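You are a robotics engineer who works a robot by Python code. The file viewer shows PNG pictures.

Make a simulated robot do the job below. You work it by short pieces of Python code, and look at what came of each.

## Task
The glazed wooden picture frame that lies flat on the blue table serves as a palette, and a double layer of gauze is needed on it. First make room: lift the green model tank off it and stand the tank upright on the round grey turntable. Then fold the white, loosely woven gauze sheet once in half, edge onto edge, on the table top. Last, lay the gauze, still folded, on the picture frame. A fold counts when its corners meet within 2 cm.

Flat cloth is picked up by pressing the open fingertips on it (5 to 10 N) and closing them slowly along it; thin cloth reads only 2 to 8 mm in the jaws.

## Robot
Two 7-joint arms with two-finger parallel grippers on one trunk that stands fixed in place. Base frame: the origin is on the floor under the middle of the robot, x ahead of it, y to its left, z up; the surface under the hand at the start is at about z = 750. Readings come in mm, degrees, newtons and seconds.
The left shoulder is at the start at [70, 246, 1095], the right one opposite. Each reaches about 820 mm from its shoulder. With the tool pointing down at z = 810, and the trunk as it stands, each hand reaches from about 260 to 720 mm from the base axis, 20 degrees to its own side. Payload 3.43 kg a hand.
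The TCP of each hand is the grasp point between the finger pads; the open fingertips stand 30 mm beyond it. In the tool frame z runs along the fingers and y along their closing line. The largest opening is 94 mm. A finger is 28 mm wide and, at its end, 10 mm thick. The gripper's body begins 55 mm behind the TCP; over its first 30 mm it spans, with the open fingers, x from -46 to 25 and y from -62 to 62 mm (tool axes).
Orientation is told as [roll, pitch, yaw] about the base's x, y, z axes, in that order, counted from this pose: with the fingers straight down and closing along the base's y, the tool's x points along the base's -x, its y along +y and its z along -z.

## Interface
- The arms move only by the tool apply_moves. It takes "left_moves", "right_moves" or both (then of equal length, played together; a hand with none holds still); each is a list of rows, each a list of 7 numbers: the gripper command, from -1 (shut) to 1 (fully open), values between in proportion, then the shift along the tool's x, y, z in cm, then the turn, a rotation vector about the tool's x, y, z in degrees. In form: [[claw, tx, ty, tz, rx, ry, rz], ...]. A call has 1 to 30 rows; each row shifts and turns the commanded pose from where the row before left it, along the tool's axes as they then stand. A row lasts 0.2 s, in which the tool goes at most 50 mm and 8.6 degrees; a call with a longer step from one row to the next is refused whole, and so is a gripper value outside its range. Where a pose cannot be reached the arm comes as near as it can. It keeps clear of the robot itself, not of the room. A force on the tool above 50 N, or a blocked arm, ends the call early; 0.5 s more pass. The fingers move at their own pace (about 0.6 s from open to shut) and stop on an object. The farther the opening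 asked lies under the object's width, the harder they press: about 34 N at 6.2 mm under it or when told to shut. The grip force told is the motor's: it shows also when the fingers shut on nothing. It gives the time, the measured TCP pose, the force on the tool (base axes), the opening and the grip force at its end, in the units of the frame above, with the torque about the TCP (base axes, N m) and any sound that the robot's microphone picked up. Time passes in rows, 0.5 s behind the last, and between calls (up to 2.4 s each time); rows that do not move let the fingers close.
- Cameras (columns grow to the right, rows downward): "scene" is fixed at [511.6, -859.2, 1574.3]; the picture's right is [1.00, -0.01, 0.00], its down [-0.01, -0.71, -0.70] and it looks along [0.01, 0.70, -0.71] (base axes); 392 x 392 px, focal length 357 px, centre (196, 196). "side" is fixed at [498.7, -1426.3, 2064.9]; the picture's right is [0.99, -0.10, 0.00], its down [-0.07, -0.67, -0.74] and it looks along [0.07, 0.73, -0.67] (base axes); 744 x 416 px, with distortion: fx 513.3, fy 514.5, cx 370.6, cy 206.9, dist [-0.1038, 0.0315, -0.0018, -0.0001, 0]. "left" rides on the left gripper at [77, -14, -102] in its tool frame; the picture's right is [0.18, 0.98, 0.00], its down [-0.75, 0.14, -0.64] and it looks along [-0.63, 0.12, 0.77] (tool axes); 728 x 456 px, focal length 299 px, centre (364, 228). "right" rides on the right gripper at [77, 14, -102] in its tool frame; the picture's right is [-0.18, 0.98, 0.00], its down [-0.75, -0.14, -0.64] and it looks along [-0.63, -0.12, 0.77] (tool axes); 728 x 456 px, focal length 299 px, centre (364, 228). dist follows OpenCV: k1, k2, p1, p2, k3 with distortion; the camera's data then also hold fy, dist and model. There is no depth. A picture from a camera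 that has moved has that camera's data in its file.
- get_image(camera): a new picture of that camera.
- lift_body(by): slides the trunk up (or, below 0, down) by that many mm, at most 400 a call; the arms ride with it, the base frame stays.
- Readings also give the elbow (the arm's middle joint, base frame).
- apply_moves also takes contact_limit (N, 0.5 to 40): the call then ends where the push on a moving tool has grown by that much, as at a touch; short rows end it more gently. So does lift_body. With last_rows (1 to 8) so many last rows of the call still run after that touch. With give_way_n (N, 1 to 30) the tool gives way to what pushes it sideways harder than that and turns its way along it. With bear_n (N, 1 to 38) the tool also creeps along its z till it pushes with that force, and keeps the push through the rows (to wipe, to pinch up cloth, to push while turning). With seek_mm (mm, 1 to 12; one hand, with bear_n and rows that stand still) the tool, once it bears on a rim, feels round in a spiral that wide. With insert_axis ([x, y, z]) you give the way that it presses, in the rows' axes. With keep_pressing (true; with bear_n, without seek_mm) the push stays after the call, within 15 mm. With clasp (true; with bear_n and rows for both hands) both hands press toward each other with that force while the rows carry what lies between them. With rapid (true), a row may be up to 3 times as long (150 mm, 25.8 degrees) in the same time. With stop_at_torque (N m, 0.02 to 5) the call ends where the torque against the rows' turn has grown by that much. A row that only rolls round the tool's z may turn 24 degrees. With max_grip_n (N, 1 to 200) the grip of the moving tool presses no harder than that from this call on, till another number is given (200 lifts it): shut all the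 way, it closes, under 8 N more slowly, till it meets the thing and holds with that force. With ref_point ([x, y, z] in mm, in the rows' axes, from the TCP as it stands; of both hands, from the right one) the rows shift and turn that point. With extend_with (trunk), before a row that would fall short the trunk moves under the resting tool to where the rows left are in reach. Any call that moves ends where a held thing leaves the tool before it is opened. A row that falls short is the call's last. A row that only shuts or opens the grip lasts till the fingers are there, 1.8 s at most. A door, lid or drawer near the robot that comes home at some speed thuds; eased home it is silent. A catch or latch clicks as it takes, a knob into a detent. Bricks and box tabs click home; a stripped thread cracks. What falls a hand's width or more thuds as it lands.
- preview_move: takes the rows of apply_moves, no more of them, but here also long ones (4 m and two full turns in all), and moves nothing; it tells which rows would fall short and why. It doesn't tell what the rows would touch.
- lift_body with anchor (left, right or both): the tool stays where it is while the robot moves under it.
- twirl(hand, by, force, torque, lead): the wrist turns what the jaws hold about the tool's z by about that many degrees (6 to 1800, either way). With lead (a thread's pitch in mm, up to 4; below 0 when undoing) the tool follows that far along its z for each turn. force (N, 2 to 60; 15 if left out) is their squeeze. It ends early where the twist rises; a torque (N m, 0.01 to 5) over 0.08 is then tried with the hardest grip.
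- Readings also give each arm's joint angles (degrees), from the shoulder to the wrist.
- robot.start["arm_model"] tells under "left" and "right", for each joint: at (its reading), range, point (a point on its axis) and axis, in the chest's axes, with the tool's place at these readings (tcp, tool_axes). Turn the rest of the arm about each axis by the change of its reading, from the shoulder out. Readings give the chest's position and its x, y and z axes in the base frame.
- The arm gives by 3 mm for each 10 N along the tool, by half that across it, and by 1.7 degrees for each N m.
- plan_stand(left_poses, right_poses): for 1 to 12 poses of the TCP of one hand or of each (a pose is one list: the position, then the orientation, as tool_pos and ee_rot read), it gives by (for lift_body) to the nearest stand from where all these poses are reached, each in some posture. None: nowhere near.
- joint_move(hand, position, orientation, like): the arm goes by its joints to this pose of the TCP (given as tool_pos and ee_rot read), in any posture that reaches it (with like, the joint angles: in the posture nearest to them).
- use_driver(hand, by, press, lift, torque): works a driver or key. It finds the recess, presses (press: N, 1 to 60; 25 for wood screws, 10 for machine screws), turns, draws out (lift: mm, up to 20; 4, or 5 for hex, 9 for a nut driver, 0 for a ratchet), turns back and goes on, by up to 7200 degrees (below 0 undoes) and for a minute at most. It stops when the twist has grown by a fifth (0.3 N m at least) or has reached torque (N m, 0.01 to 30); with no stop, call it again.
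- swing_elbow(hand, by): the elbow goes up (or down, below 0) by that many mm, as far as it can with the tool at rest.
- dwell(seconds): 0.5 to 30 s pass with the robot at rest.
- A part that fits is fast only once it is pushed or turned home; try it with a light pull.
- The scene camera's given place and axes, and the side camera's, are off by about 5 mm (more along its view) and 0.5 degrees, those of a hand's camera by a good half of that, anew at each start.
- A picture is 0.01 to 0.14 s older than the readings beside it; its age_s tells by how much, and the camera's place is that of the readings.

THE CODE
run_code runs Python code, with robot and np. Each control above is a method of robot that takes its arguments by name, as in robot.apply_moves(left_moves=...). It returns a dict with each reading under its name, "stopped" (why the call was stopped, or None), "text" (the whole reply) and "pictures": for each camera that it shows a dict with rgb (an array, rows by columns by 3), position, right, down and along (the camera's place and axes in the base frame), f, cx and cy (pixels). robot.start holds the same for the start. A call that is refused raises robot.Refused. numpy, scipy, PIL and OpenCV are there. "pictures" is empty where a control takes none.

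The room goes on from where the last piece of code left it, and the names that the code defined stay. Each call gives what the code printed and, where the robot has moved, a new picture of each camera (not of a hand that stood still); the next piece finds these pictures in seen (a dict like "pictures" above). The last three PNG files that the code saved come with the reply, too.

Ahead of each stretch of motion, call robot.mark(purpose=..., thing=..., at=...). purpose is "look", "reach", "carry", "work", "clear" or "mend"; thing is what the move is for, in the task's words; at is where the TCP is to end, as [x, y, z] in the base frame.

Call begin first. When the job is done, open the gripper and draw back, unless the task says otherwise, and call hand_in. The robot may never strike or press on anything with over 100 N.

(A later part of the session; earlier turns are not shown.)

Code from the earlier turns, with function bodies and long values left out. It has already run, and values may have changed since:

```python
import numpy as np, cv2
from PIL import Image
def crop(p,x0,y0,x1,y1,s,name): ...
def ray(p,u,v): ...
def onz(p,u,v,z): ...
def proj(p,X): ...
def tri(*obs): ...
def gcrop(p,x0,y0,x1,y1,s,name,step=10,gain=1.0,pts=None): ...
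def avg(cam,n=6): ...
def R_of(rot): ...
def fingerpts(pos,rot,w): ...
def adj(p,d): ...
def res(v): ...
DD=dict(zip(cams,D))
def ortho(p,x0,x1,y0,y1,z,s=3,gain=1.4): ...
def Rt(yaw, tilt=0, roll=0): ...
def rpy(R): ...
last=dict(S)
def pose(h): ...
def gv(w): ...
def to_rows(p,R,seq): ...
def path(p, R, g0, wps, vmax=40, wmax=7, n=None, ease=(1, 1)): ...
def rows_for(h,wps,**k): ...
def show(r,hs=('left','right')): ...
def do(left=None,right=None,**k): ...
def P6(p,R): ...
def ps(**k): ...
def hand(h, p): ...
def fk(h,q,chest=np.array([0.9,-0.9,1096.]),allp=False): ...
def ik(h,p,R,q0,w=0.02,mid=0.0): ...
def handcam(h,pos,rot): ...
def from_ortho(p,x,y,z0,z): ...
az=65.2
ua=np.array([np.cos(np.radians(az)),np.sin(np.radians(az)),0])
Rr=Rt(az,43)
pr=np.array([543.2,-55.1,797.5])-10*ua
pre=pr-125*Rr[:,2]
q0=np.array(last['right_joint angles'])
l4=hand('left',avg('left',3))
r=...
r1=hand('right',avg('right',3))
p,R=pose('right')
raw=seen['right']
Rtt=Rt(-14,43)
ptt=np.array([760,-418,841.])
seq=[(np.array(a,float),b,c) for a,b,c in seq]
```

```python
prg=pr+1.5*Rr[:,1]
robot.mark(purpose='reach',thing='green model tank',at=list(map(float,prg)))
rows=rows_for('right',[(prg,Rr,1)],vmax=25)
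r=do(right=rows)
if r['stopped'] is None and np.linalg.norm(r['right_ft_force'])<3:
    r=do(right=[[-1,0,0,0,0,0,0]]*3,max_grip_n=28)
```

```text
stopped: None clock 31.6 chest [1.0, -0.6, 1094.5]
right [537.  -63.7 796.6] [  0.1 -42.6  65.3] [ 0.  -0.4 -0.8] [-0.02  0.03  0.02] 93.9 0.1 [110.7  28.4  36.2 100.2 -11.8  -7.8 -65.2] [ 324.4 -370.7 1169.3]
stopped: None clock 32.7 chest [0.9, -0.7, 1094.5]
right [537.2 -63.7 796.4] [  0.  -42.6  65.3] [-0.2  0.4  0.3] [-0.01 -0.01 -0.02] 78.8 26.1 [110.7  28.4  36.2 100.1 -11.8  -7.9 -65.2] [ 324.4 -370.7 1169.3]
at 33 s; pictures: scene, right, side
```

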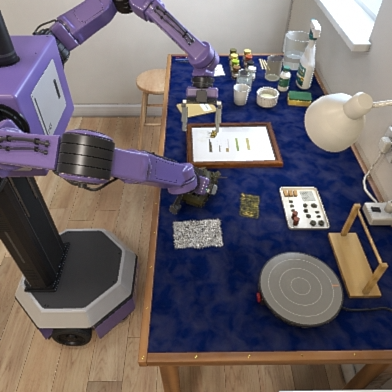

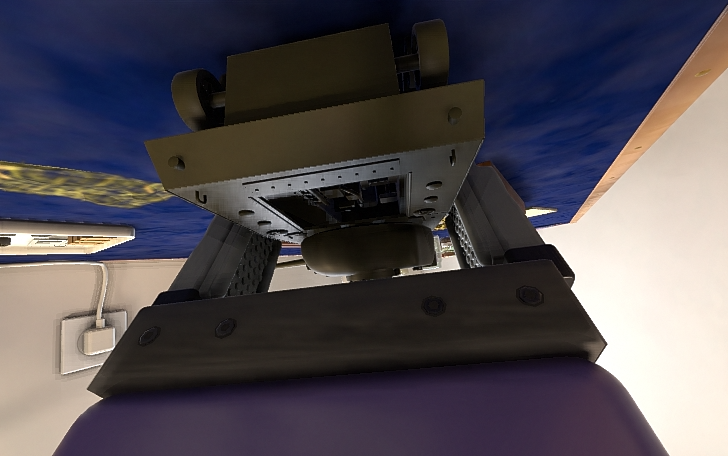

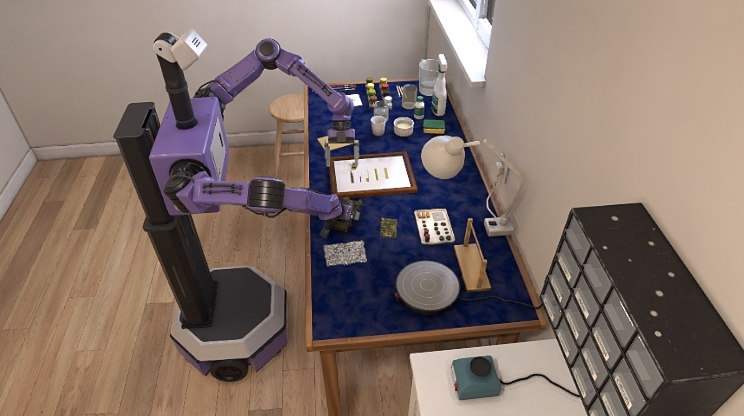

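```python
p,R=pose('right'); T=42.6
Rtt=Rt(-14,T); ptt=np.array([759,-417.5,843.])
robot.mark(purpose='carry',thing='green model tank',at=list(map(float,ptt)))
wps=[(p+[0,-1,30],R,-1),([565,-135,862],Rt(52,T),-1),([660,-300,875],Rt(15,T),-1),([745,-405,870],Rt(-11,T),-1),(ptt+[0,0,11],Rtt,-1)]
rows=rows_for('right',wps,vmax=22,wmax=5); print(len(rows))
pv=robot.preview_move(right_moves=rows)['text']; print(pv)
if 'every row' in pv: r=do(right=rows)
```

```text
24
every row is in reach
stopped: None clock 38.0 chest [1.2, -0.7, 1094.5]
right [ 756.8 -418.8  853.4] [  0.3 -42.3 -14.3] [-0.4  0.4 -1.5] [0.03 0.04 0.  ] 78.8 25.8 [107.4   9.9 -11.2  50.8  24.  -17.2  -8.3] [ 350.  -301.1 1150.7]
at 38 s; pictures: scene, right, side
```

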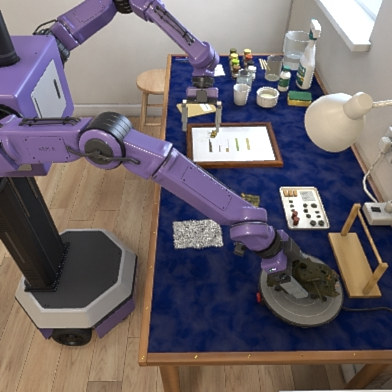

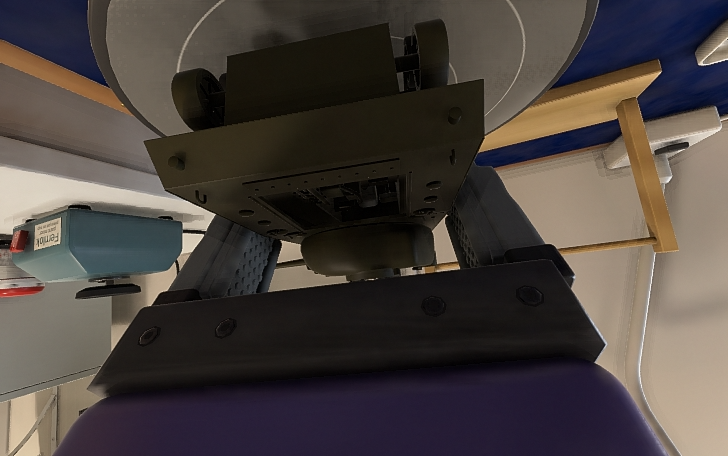

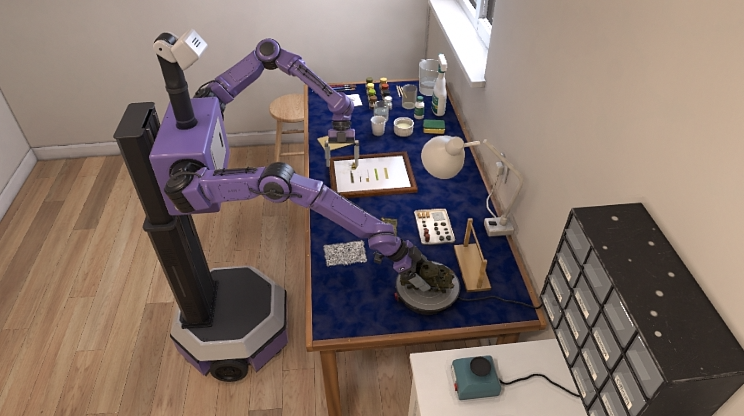

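```python
p,R=pose('right')
rows=to_rows(p,R,[(p+[0,0,-d],R,-1) for d in (3,6,8,10,11.5,13,14.5,16,17.5,19,20.5,22)])
r=do(right=rows,contact_limit=3)
```

```text
stopped: stopped in row 9 (right hand): the force on the tool changed by as much as was asked; the commanded pose now lies on the row's line, as far along as the tool got clock 40.3 chest [0.9, -0.6, 1094.5]
right [ 758.1 -418.1  842.9] [  0.1 -42.5 -14.1] [0.5 0.8 1.1] [-0.07 -0.05  0.01] 78.8 26.3 [105.7   9.9 -10.9  49.8  23.8 -16.   -8.6] [ 351.  -301.6 1144.9]
at 40 s; pictures: scene, right, side
```

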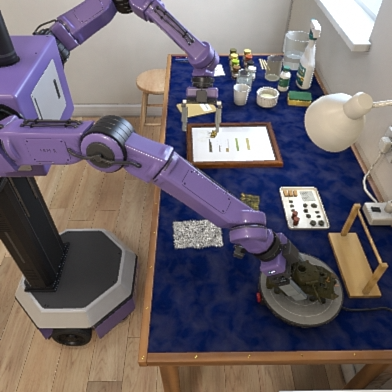

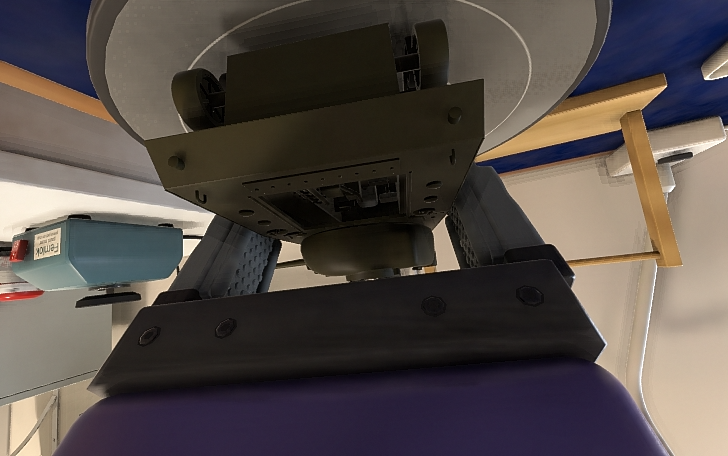

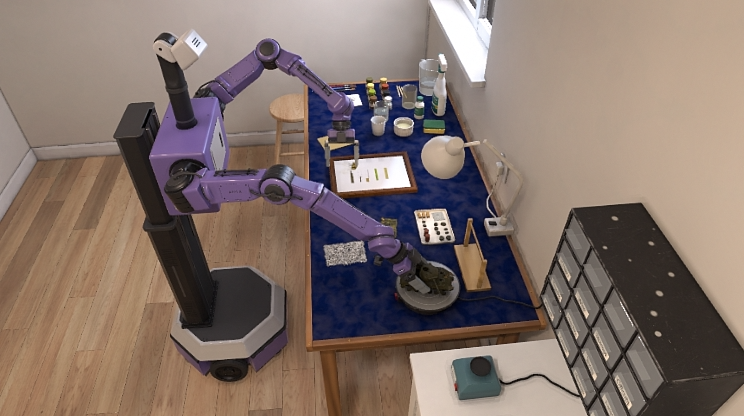

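```python
p,R=pose('right')
Rf=Rt(93.5,0); pf=np.array([578,-219,850.])
seq1=[(p,R,1),(p,R,1)]+path(p,R,1,[(p-50*R[:,2],R,1),(p-100*R[:,2],R,1)],vmax=28,ease=(1,0))
p2,R2,_=seq1[-1]
seq2=path(p2,R2,1,[([625,-335,935],Rt(22,25),0.6),([585,-240,890],Rt(80,4),gv(26)),(pf,Rf,gv(26))],vmax=30,wmax=7.3,ease=(0,1))
rows=to_rows(p,R,seq1+seq2); print(len(rows),np.abs(rows).max(0))
pv=robot.preview_move(right_moves=rows)['text']; print(pv)
if 'every row' in pv:
    robot.mark(purpose='clear',thing='green model tank',at=list(map(float,p2)))
    r=do(right=rows[:len(seq1)])
    if r['stopped'] is None:
        robot.mark(purpose='reach',thing='white gauze sheet',at=list(map(float,pf)))
        r=do(right=rows[len(seq1):],max_grip_n=200)
        r2=hand('right',avg('right',4)); l5=hand('left',avg('left',4))
        Image.fromarray(ortho(r2,430,630,-300,-140,755,6,gain=1.1)).save('a.png')
```

```text
24 [1.         0.89853344 1.38475046 2.5        3.62064686 3.38711152
 6.93577625]
every row is in reach
stopped: None clock 42.3 chest [1.0, -0.7, 1094.5]
right [ 692.2 -401.2  915.9] [  0.  -42.7 -14.1] [ 0.5 -1.  -1.2] [-0.02  0.04  0.01] 93.8 0.0 [129.9   8.6 -11.   81.   20.1  -7.  -14.1] [ 308.2 -296.5 1256.7]
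stopped: None clock 46.3 chest [1.0, -0.6, 1094.5]
right [ 577.5 -219.8  848.6] [ 0.   0.2 93.4] [-0.4 -0.1  0.5] [-0.02  0.04  0.01] 26.1 0.1 [126.3   9.2  14.   81.6  -7.6 -56.4 -61.8] [ 317.6 -283.6 1242.3]
at 46 s; pictures: scene, right, side, a.png
```

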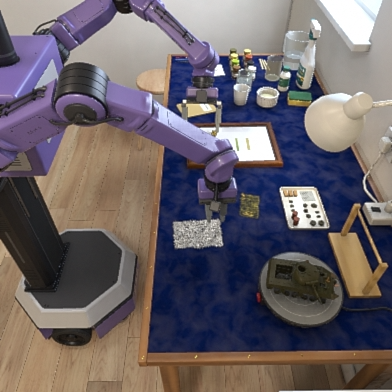

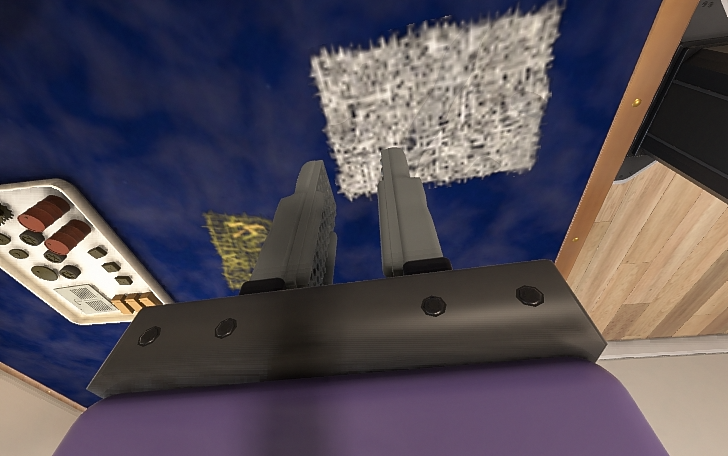

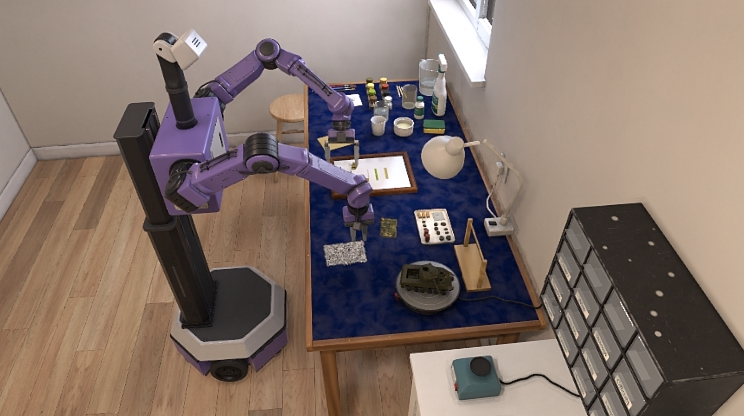

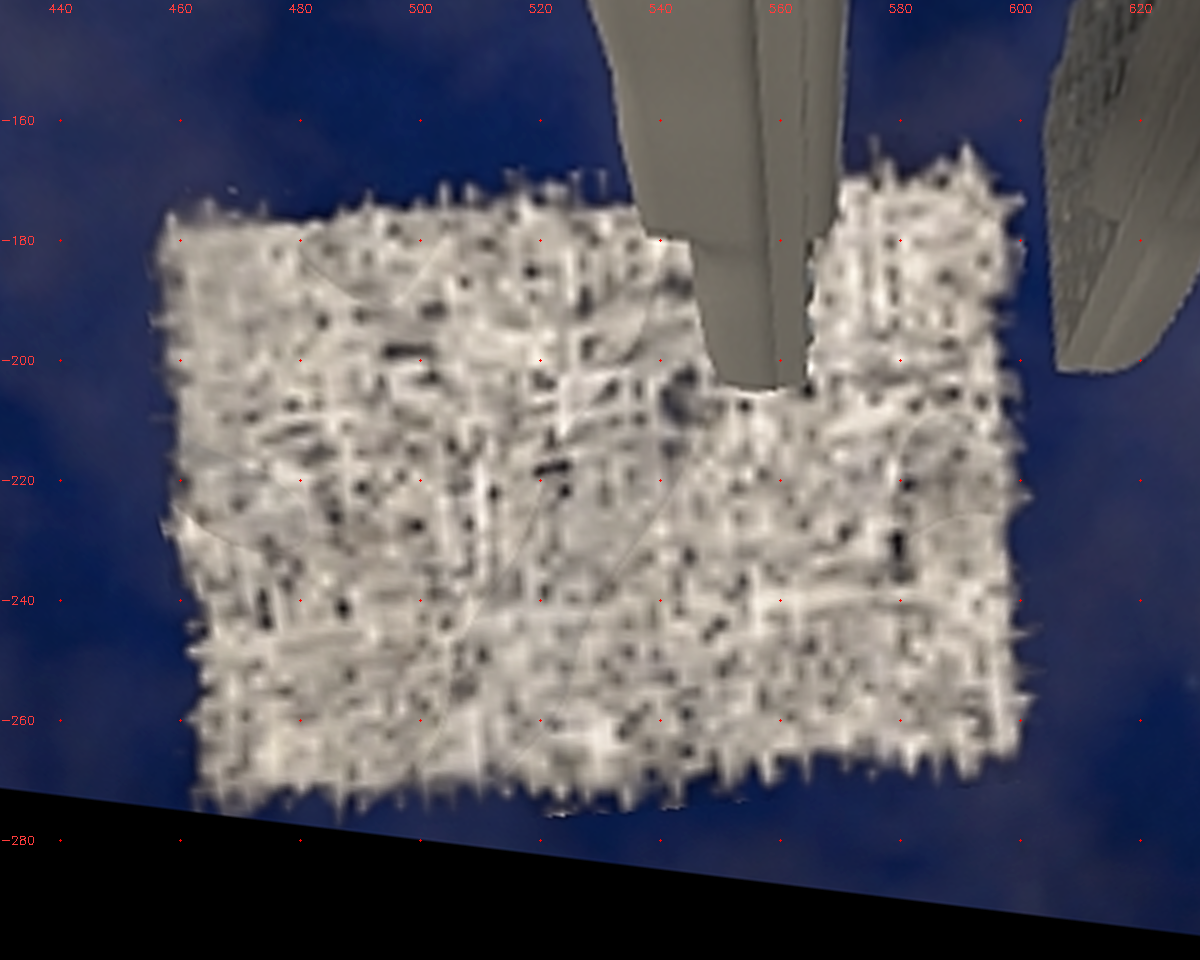

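```python
Rf=Rt(93,0); pf=np.array([580,-218.5,790.])
robot.mark(purpose='reach',thing='white gauze sheet',at=list(map(float,pf)))
r=do(right=rows_for('right',[(pf,Rf,gv(26))],vmax=22))
r3=hand('right',avg('right',4)); l5=hand('left',avg('left',4))
gcrop(r3,240,20,560,260,3,'a.png',step=20)
gcrop(l5,280,130,440,230,6,'b.png',step=20)
```

```text
stopped: None clock 47.7 chest [1.1, -0.6, 1094.5]
right [ 582.5 -217.6  789.6] [ 0.1  0.1 93.4] [1.  0.8 0.3] [ 0.01  0.05 -0.04] 26.1 0.1 [117.8   7.8  13.6  77.3  -9.6 -51.1 -63.2] [ 339.3 -281.4 1202.6]
at 48 s; pictures: scene, right, side, a.png, b.png
```

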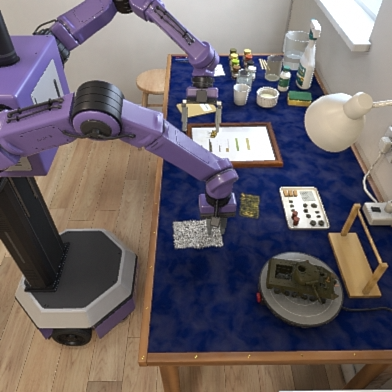

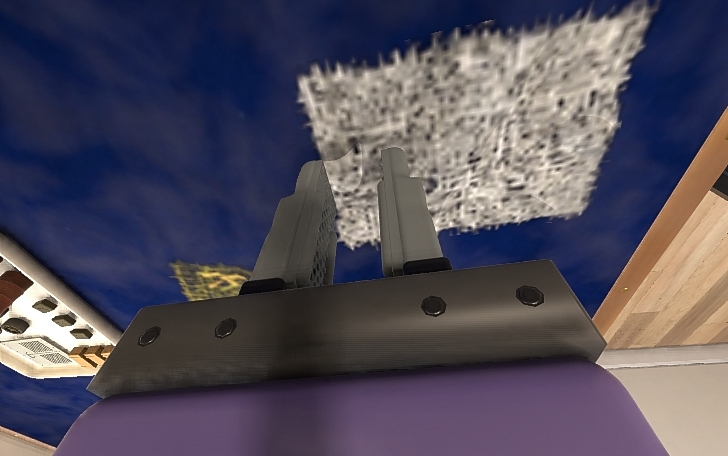

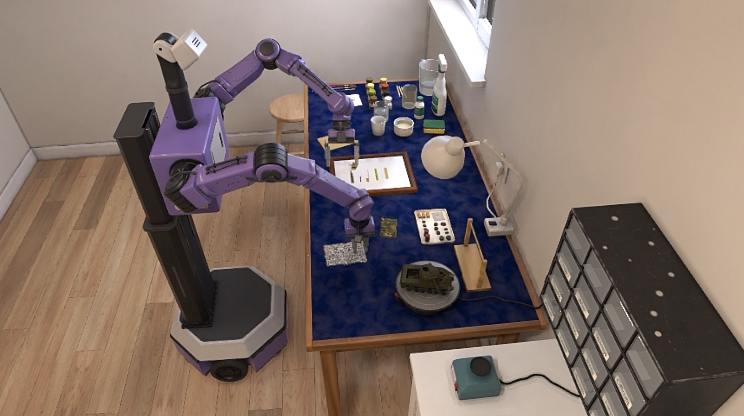

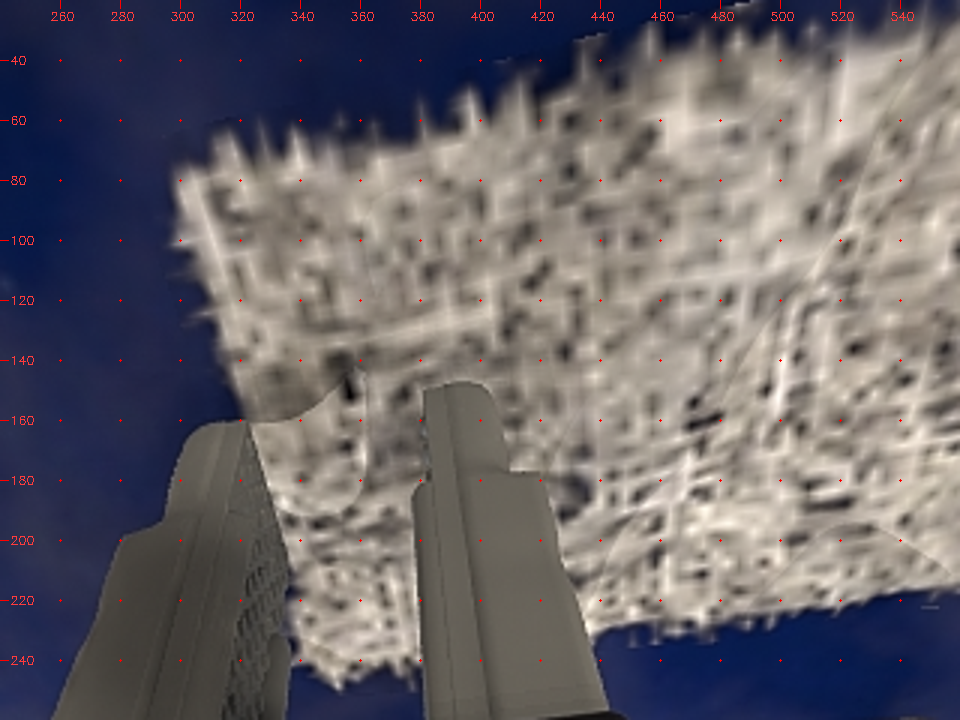

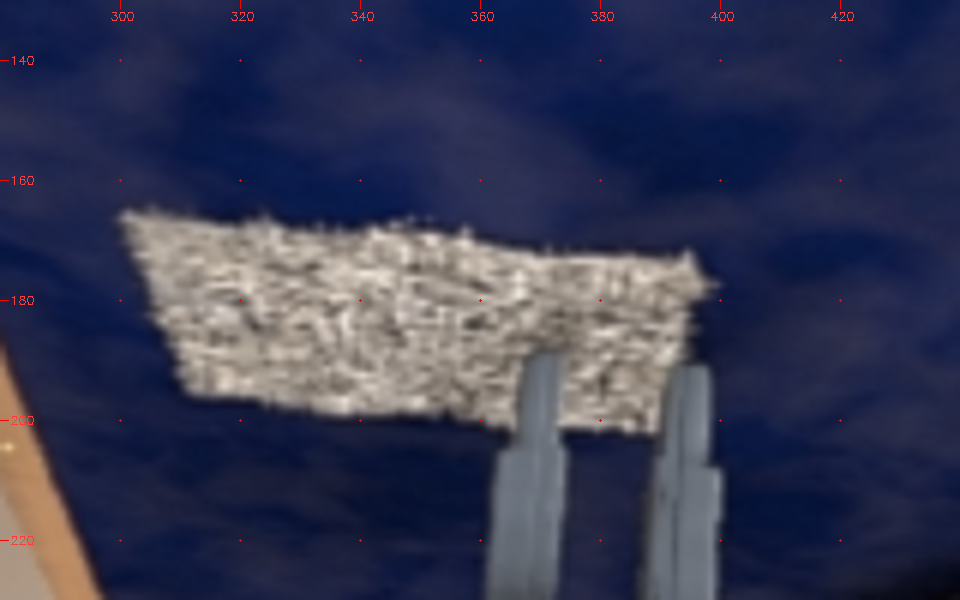

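```python
g=gv(26)
r=do(right=[[g,0,0.45,0.15,0,0,0]])
robot.mark(purpose='work',thing='white gauze sheet',at=[578.,-218.,784.])
rows=[[g,0,0,0,0,0,0]]*6+[[gv(w),0,0,0,0,0,0] for w in (22.5,19,15.5,12,8.5,5,0,0,0)]
r=do(right=rows,bear_n=7); print(r['text'])
r4=hand('right',avg('right',3)); l6=hand('left',avg('left',3))
gcrop(r4,240,20,560,260,3,'a.png',step=20)
gcrop(l6,280,130,440,230,6,'b.png',step=20)
```

```text
stopped: None clock 48.2 chest [0.9, -0.7, 1094.5]
right [ 577.1 -218.5  789.5] [ 0.  -0.3 92.9] [ 0.3 -1.  -0.2] [ 0.05  0.01 -0.02] 26.1 0.1 [118.4   8.1  13.5  78.9  -9.8 -49.8 -63.2] [ 336.1 -280.4 1208.8]
stopped: None clock 56.3 chest [-1.1, -0.5, 1093.9]
right [ 576.2 -217.   781. ] [-0.1  0.  93. ] [-0.9 -0.3  6.4] [-0.01  0.04  0.04] 1.8 6.7 [117.2   7.6  13.2  78.3 -10.4 -48.8 -63.2] [ 338.5 -276.3 1200.5]
clock: 56.3
left_tool_pos: [543.3, 90.5, 929.0]
left_ee_rot: [0.2, -30.2, -94.9]
left_ft_force: [-0.4, -0.3, -0.2]
left_mean force: [0.08, -0.01, 0.0]
left_ft_torque: [0.0, -0.03, 0.01]
left_width: 93.7
left_finger_force: 0.0
left_joint angles: [122.0, 30.2, 45.1, 89.5, -12.5, -59.7, -54.0]
left_elbow: [302.2, 374.4, 1213.6]
right_tool_pos: [576.2, -217.0, 781.0]
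right_ee_rot: [-0.1, 0.0, 93.0]
right_ft_force: [-0.9, -0.3, 6.4]
right_mean force: [-1.02, -0.23, 6.29]
right_ft_torque: [-0.01, 0.04, 0.04]
right_width: 1.8
right_finger_force: 6.7
right_joint angles: [117.2, 7.6, 13.2, 78.3, -10.4, -48.8, -63.2]
right_elbow: [338.5, -276.3, 1200.5]
right joints allow a turn about the tool's z of: [220.0, -140.0]
trunk travel left (down, up): [-675.0, 165.0]
chest position: [-1.1, -0.5, 1093.9]
chest axes: [[1.0, 0.0, 0.001], [0.0, 1.0, -0.0004], [-0.001, 0.0004, 1.0]]
at 56 s; pictures: scene, right, side, a.png, b.png
```

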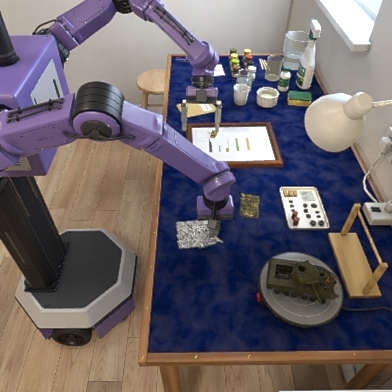

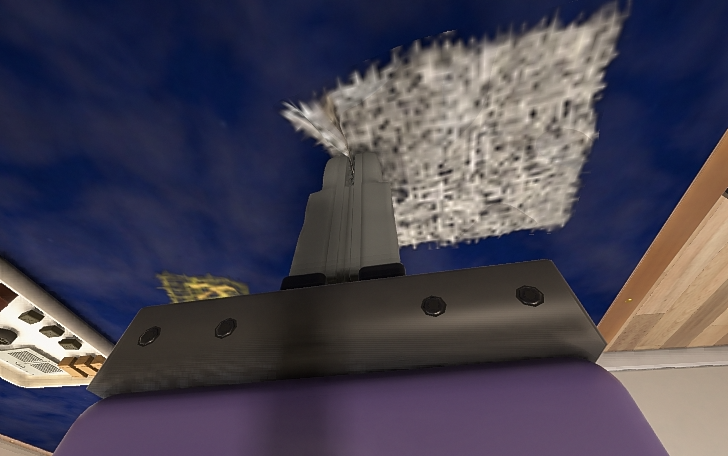

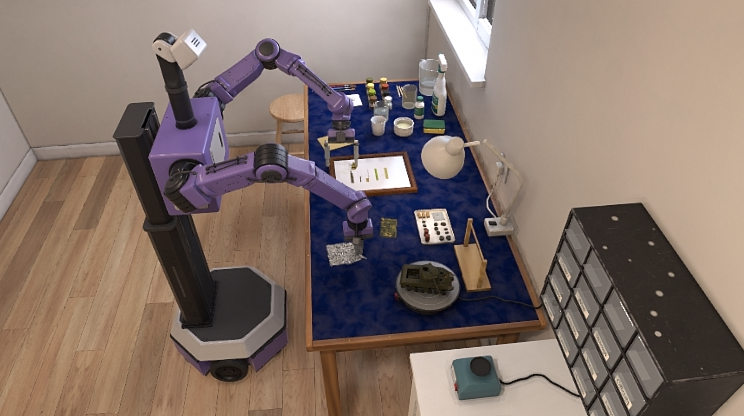

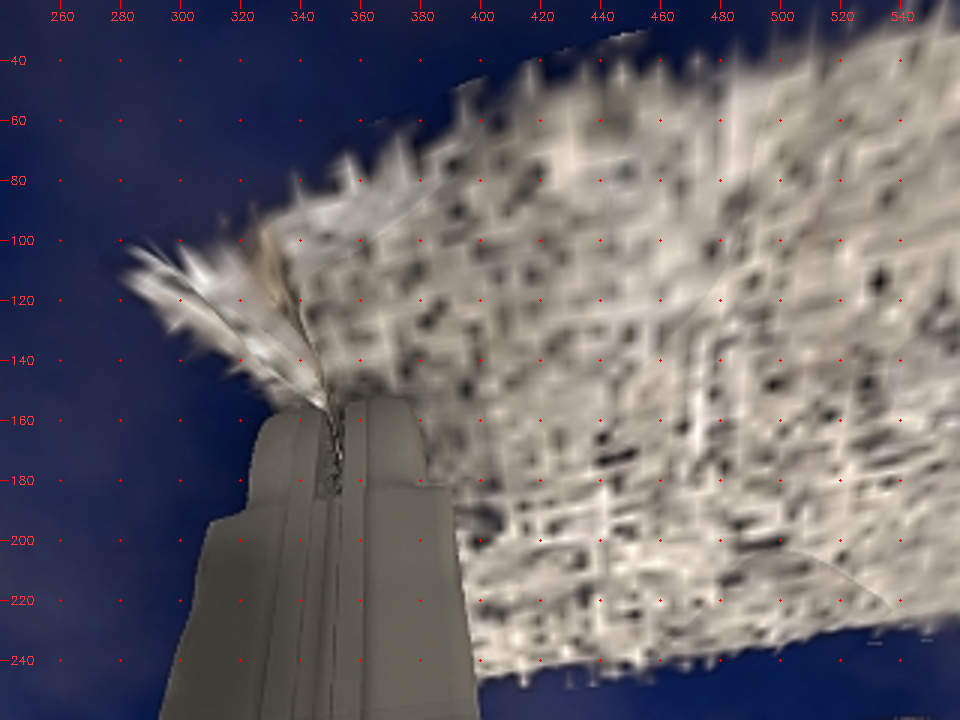

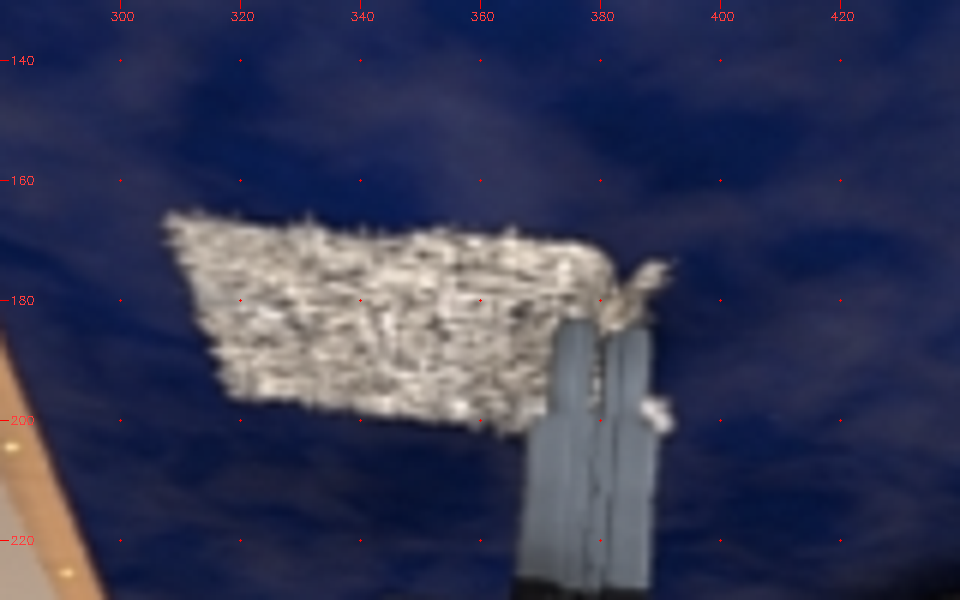

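```python
s3=adj(avg('scene',4),DD['scene'])
Image.fromarray(np.vstack([ortho(r4,430,630,-300,-140,753,4,gain=1.1),ortho(l6,430,630,-300,-140,753,4,gain=1.1)])).save('a.png')
Image.fromarray(np.vstack([ortho(r3,430,630,-300,-140,753,4,gain=1.1),ortho(l5,430,630,-300,-140,753,4,gain=1.1)])).save('b.png')
```

```text
at 56 s; pictures: a.png, b.png
```

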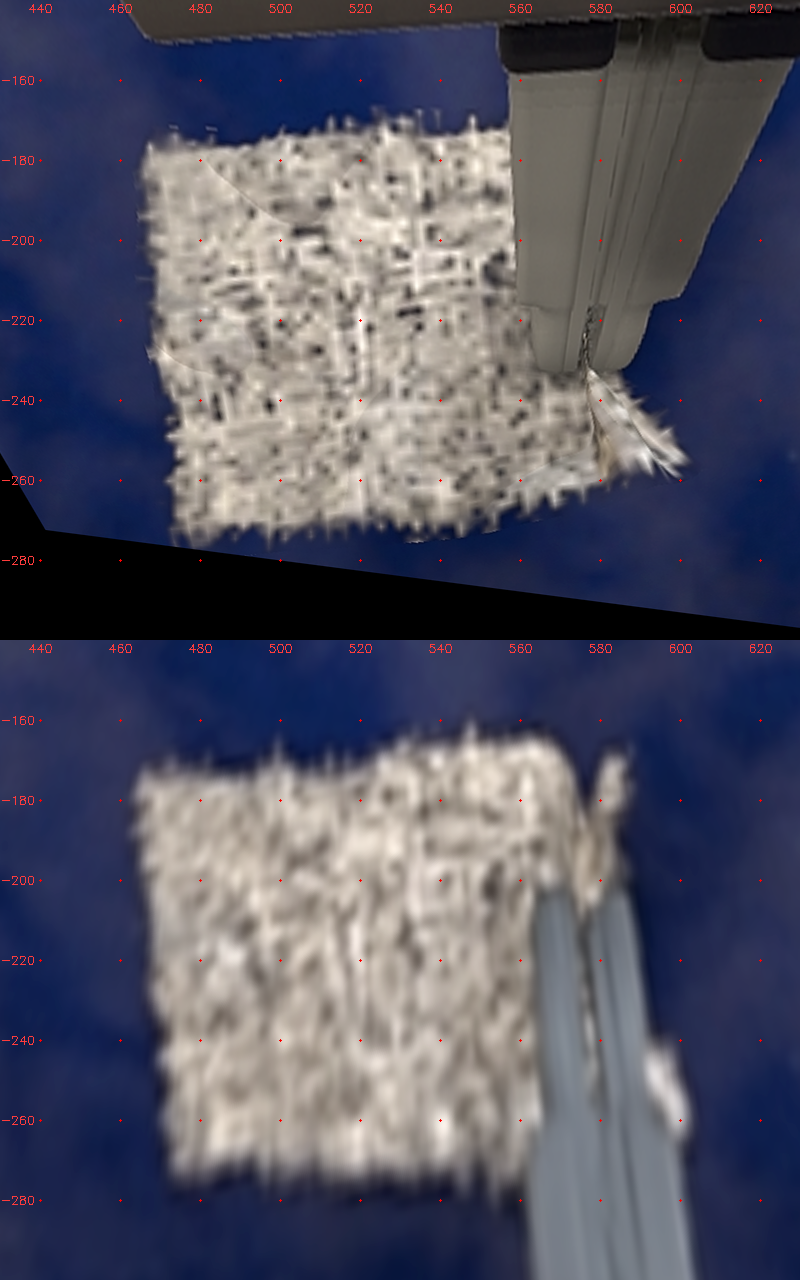

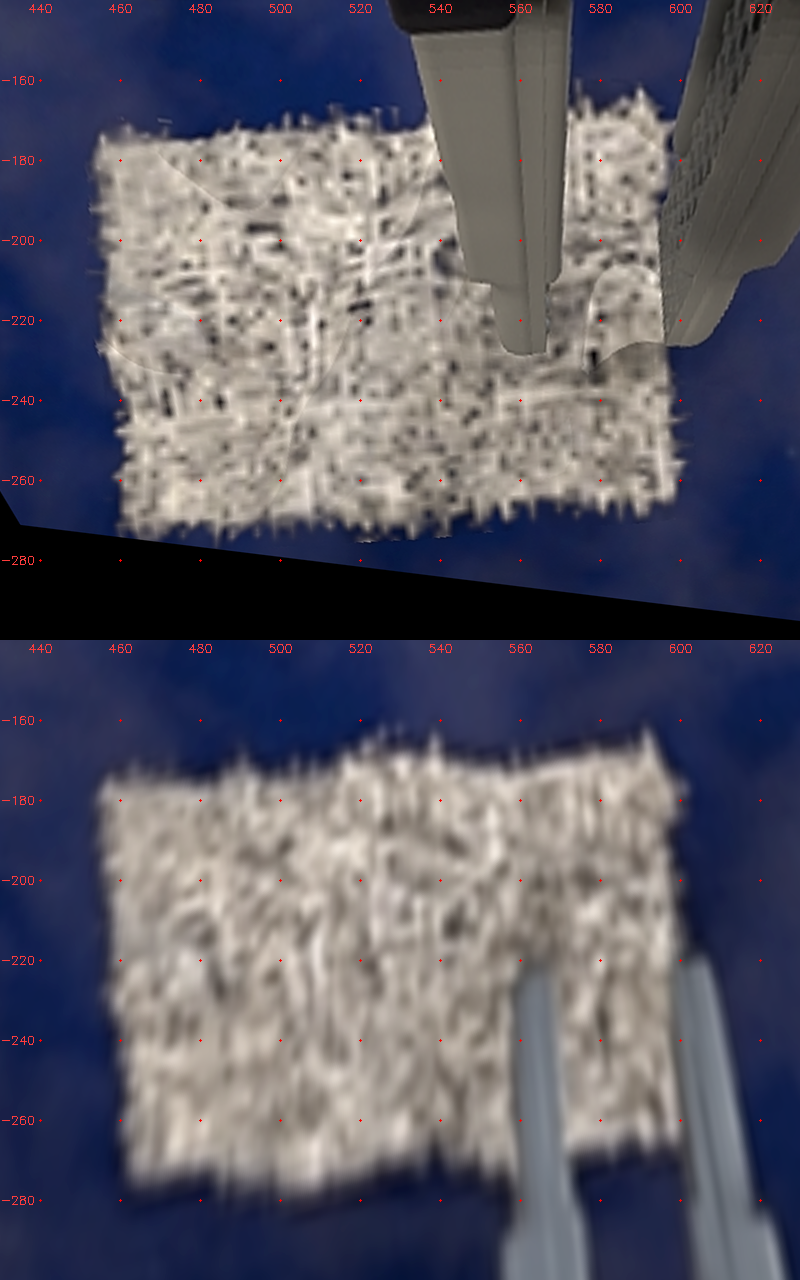

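```python
def tipw(x,h,phi,g=-1,y0=-217.5,x0=576,yaw=93,zt=751):
    R=Rt(yaw,0,-phi); tip=np.array([x,y0+(x-x0)*np.tan(np.radians(yaw-90)),zt+h]); return (tip-30*R[:,2],R,g)
wps=[tipw(574,8,0),tipw(565,23,5),tipw(549,37,17),tipw(530,41,30),tipw(516,34,40)]
robot.mark(purpose='work',thing='white gauze sheet',at=list(map(float,tipw(502,12,48)[0])))
rows=rows_for('right',wps,vmax=8,wmax=4); print(len(rows))
pv=robot.preview_move(right_moves=rows)['text']; print(pv)
def look(n=3,ox=(430,630,-300,-140)):
    global rr,ll,ss
    rr=hand('right',avg('right',n)); ll=hand('left',avg('left',n)); ss=adj(avg('scene',n),DD['scene'])
    gcrop(rr,180,0,600,300,3,'a.png',step=20)
    gcrop(ll,280,130,440,230,6,'b.png',step=20)
    gcrop(ss,150,195,240,265,10,'c.png',step=10)
if 'every row' in pv:
    r=do(right=rows); look()
```

```text
15
every row is in reach
stopped: None clock 59.7 chest [-0.1, 0.6, 1094.8]
right [ 497.5 -222.9  805.8] [-39.9  -0.3  93.2] [0.1 0.1 0.4] [-0.01 -0.01  0.  ] 1.8 6.5 [134.7 -14.9  -2.7 126.1 -21.2  37.6 -77.4] [ 292.2 -174.6 1271. ]
at 60 s; pictures: scene, right, side, a.png, b.png, c.png
```

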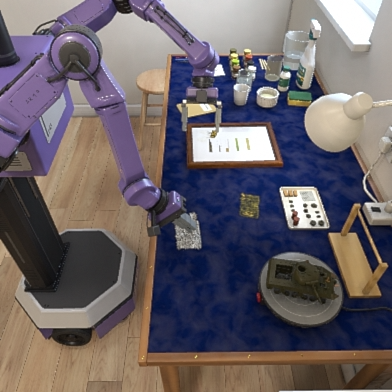

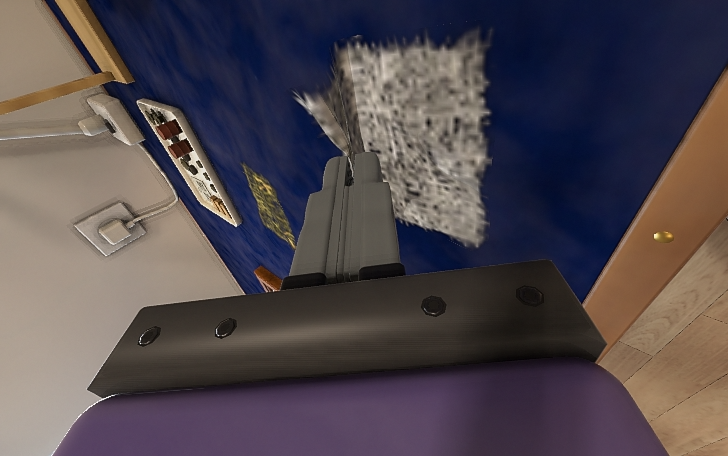

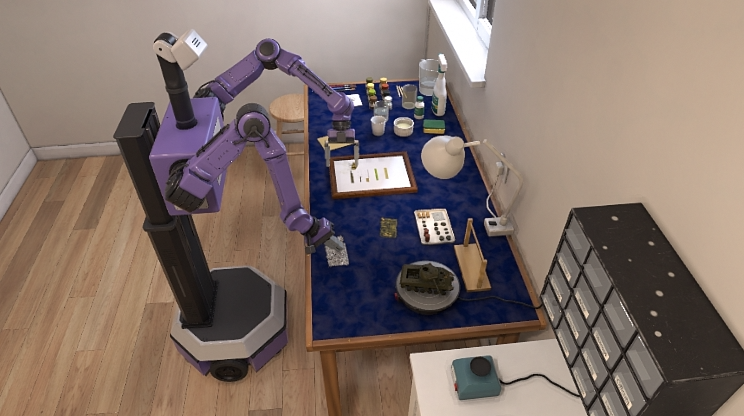

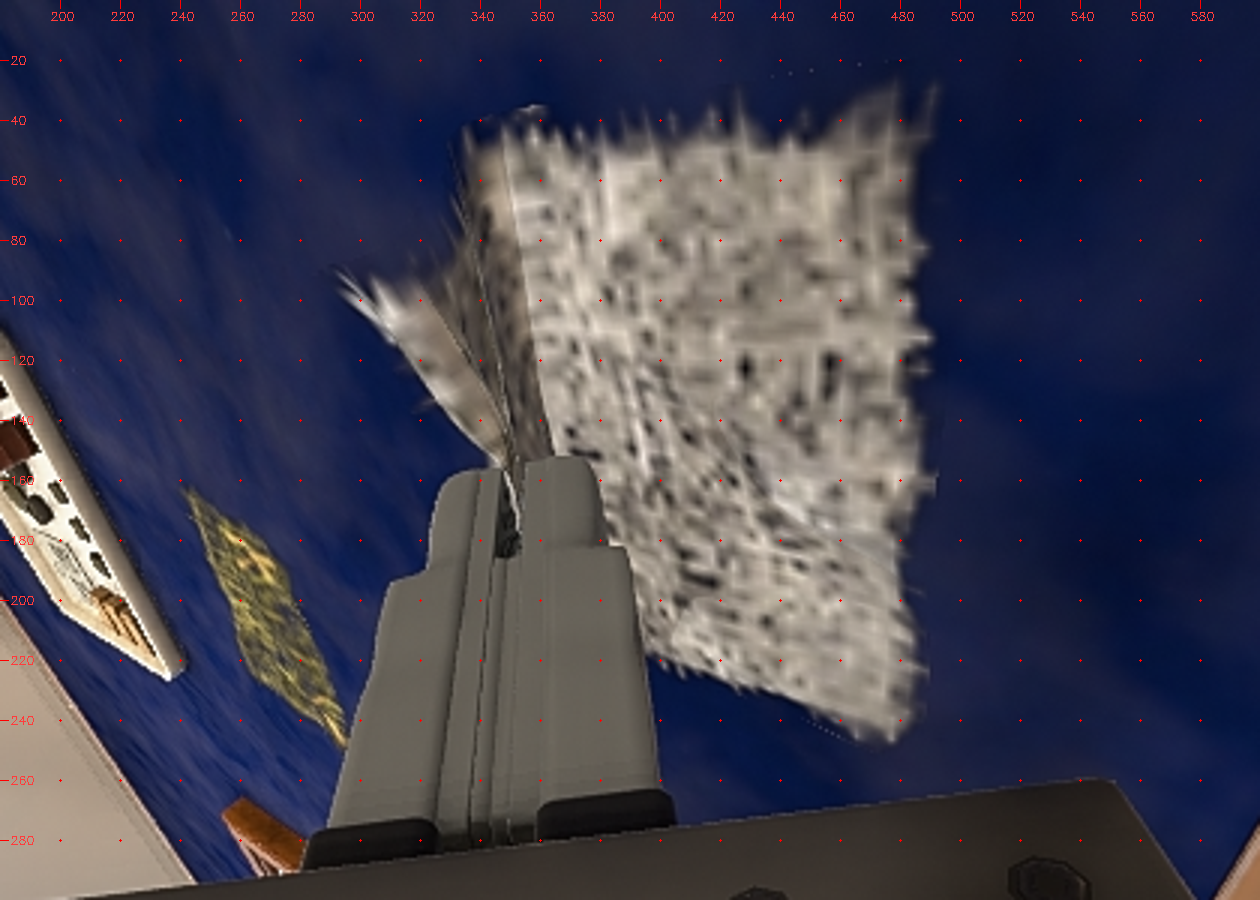

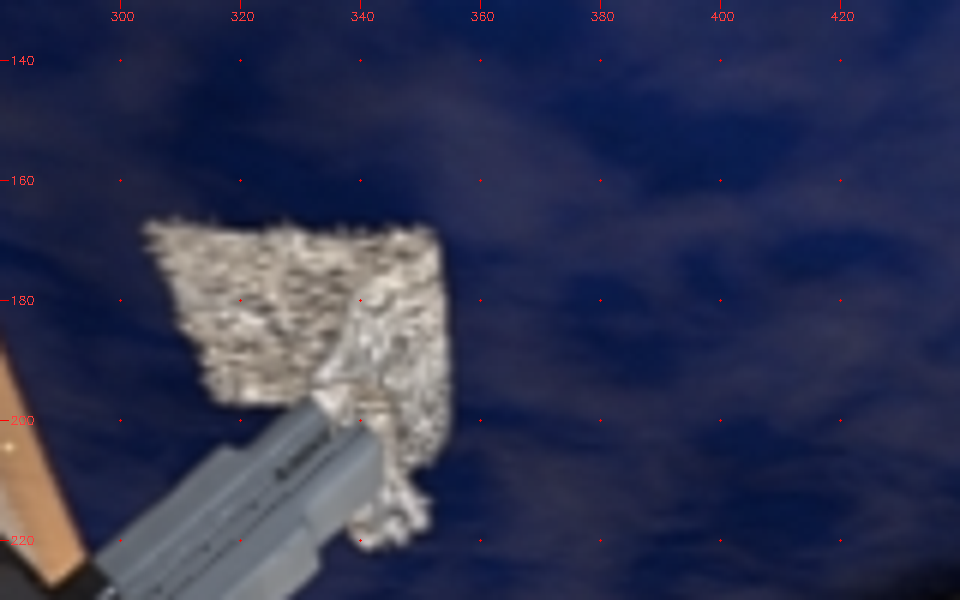

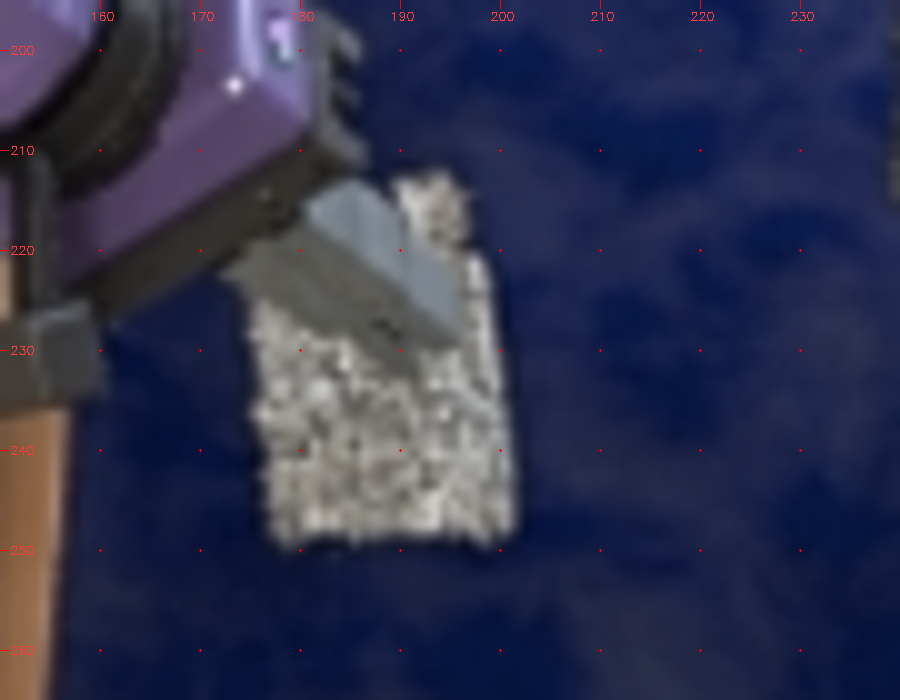

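```python
Image.fromarray(np.vstack([ortho(rr,430,600,-300,-140,753,4,gain=1.1),ortho(ll,430,600,-300,-140,753,4,gain=1.1)])).save('a.png')
p,R=pose('right'); print('tip',p+30*R[:,2])
print('corner -y',tri((rr,294,94),(ll,345,220)), tri((rr,294,94),(ss,193,242)))
print('corner +y',tri((ll,333,196),(ss,190,213)))
```

```text
tip [ 516.70675701 -221.70548191  782.78536093]
corner -y (array([ 526.1, -266.4,  794. ]), [0.5, 0.5]) (array([ 516.1, -275.3,  796.8]), [7.0, 7.0])
corner +y (array([ 507.2, -176.4,  794. ]), [0.3, 0.3])
at 60 s; pictures: a.png
```

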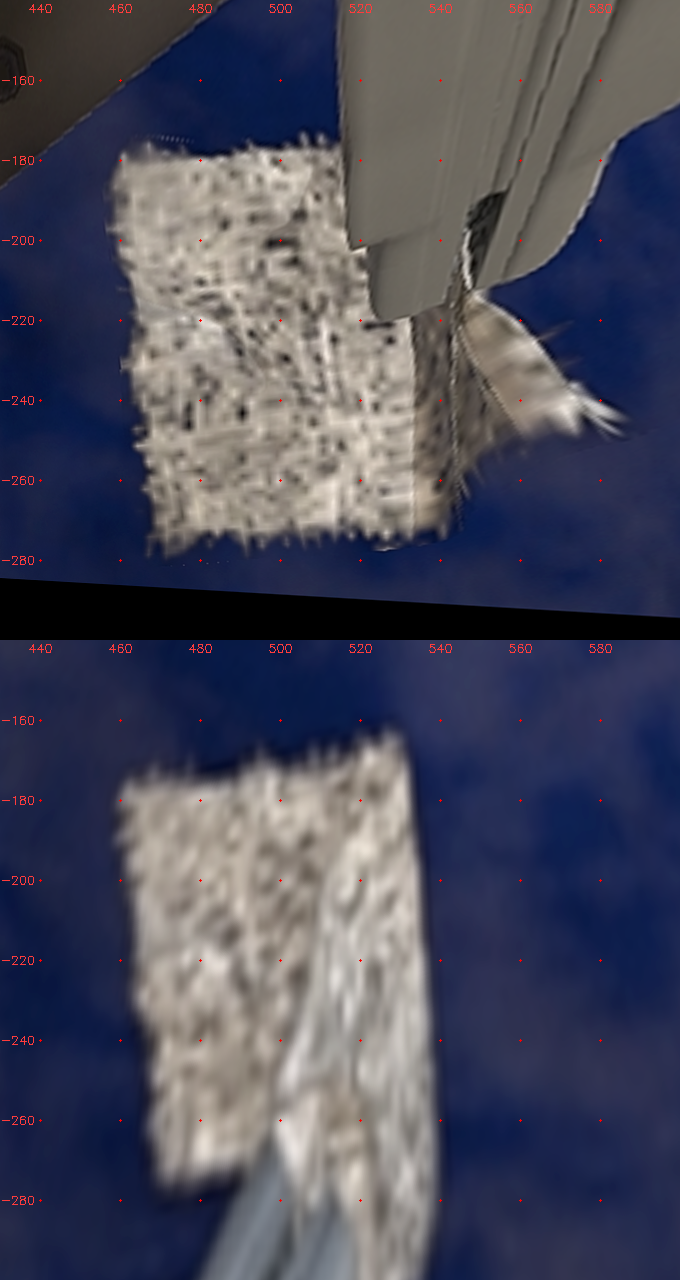

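```python
kw=dict(y0=-223,x0=498,yaw=95)
wps=[tipw(506,25,45,**kw),tipw(498,13,48,**kw)]
robot.mark(purpose='work',thing='white gauze sheet',at=list(map(float,wps[-1][0])))
rows=rows_for('right',wps,vmax=7,wmax=3); print(len(rows))
p,R=pose('right')
ext=to_rows(p,R,path(p,R,-1,wps,vmax=7,wmax=3)+[tipw(470,24,48,**kw),tipw(455,45,40,**kw),tipw(470,90,20,**kw)])
print(robot.preview_move(right_moves=ext)['text'])
pv=robot.preview_move(right_moves=rows)['text']; print(pv)
if 'every row' in pv:
    r=do(right=rows); look()
    p,R=pose('right'); print('tip',p+30*R[:,2])
```

```text
7
every row is in reach
every row is in reach
stopped: None clock 61.6 chest [0.0, 0.8, 1094.7]
right [ 474.7 -225.4  783.7] [-48.2   0.1  94.7] [0.3 0.3 0.9] [-0.01  0.02 -0.03] 1.8 6.6 [127.2  -9.   -1.1 129.6 -19.5  59.4 -97.8] [ 318.4 -201.8 1243. ]
tip [ 496.99193718 -223.60228644  763.70405635]
at 62 s; pictures: scene, right, side, a.png, b.png, c.png
```

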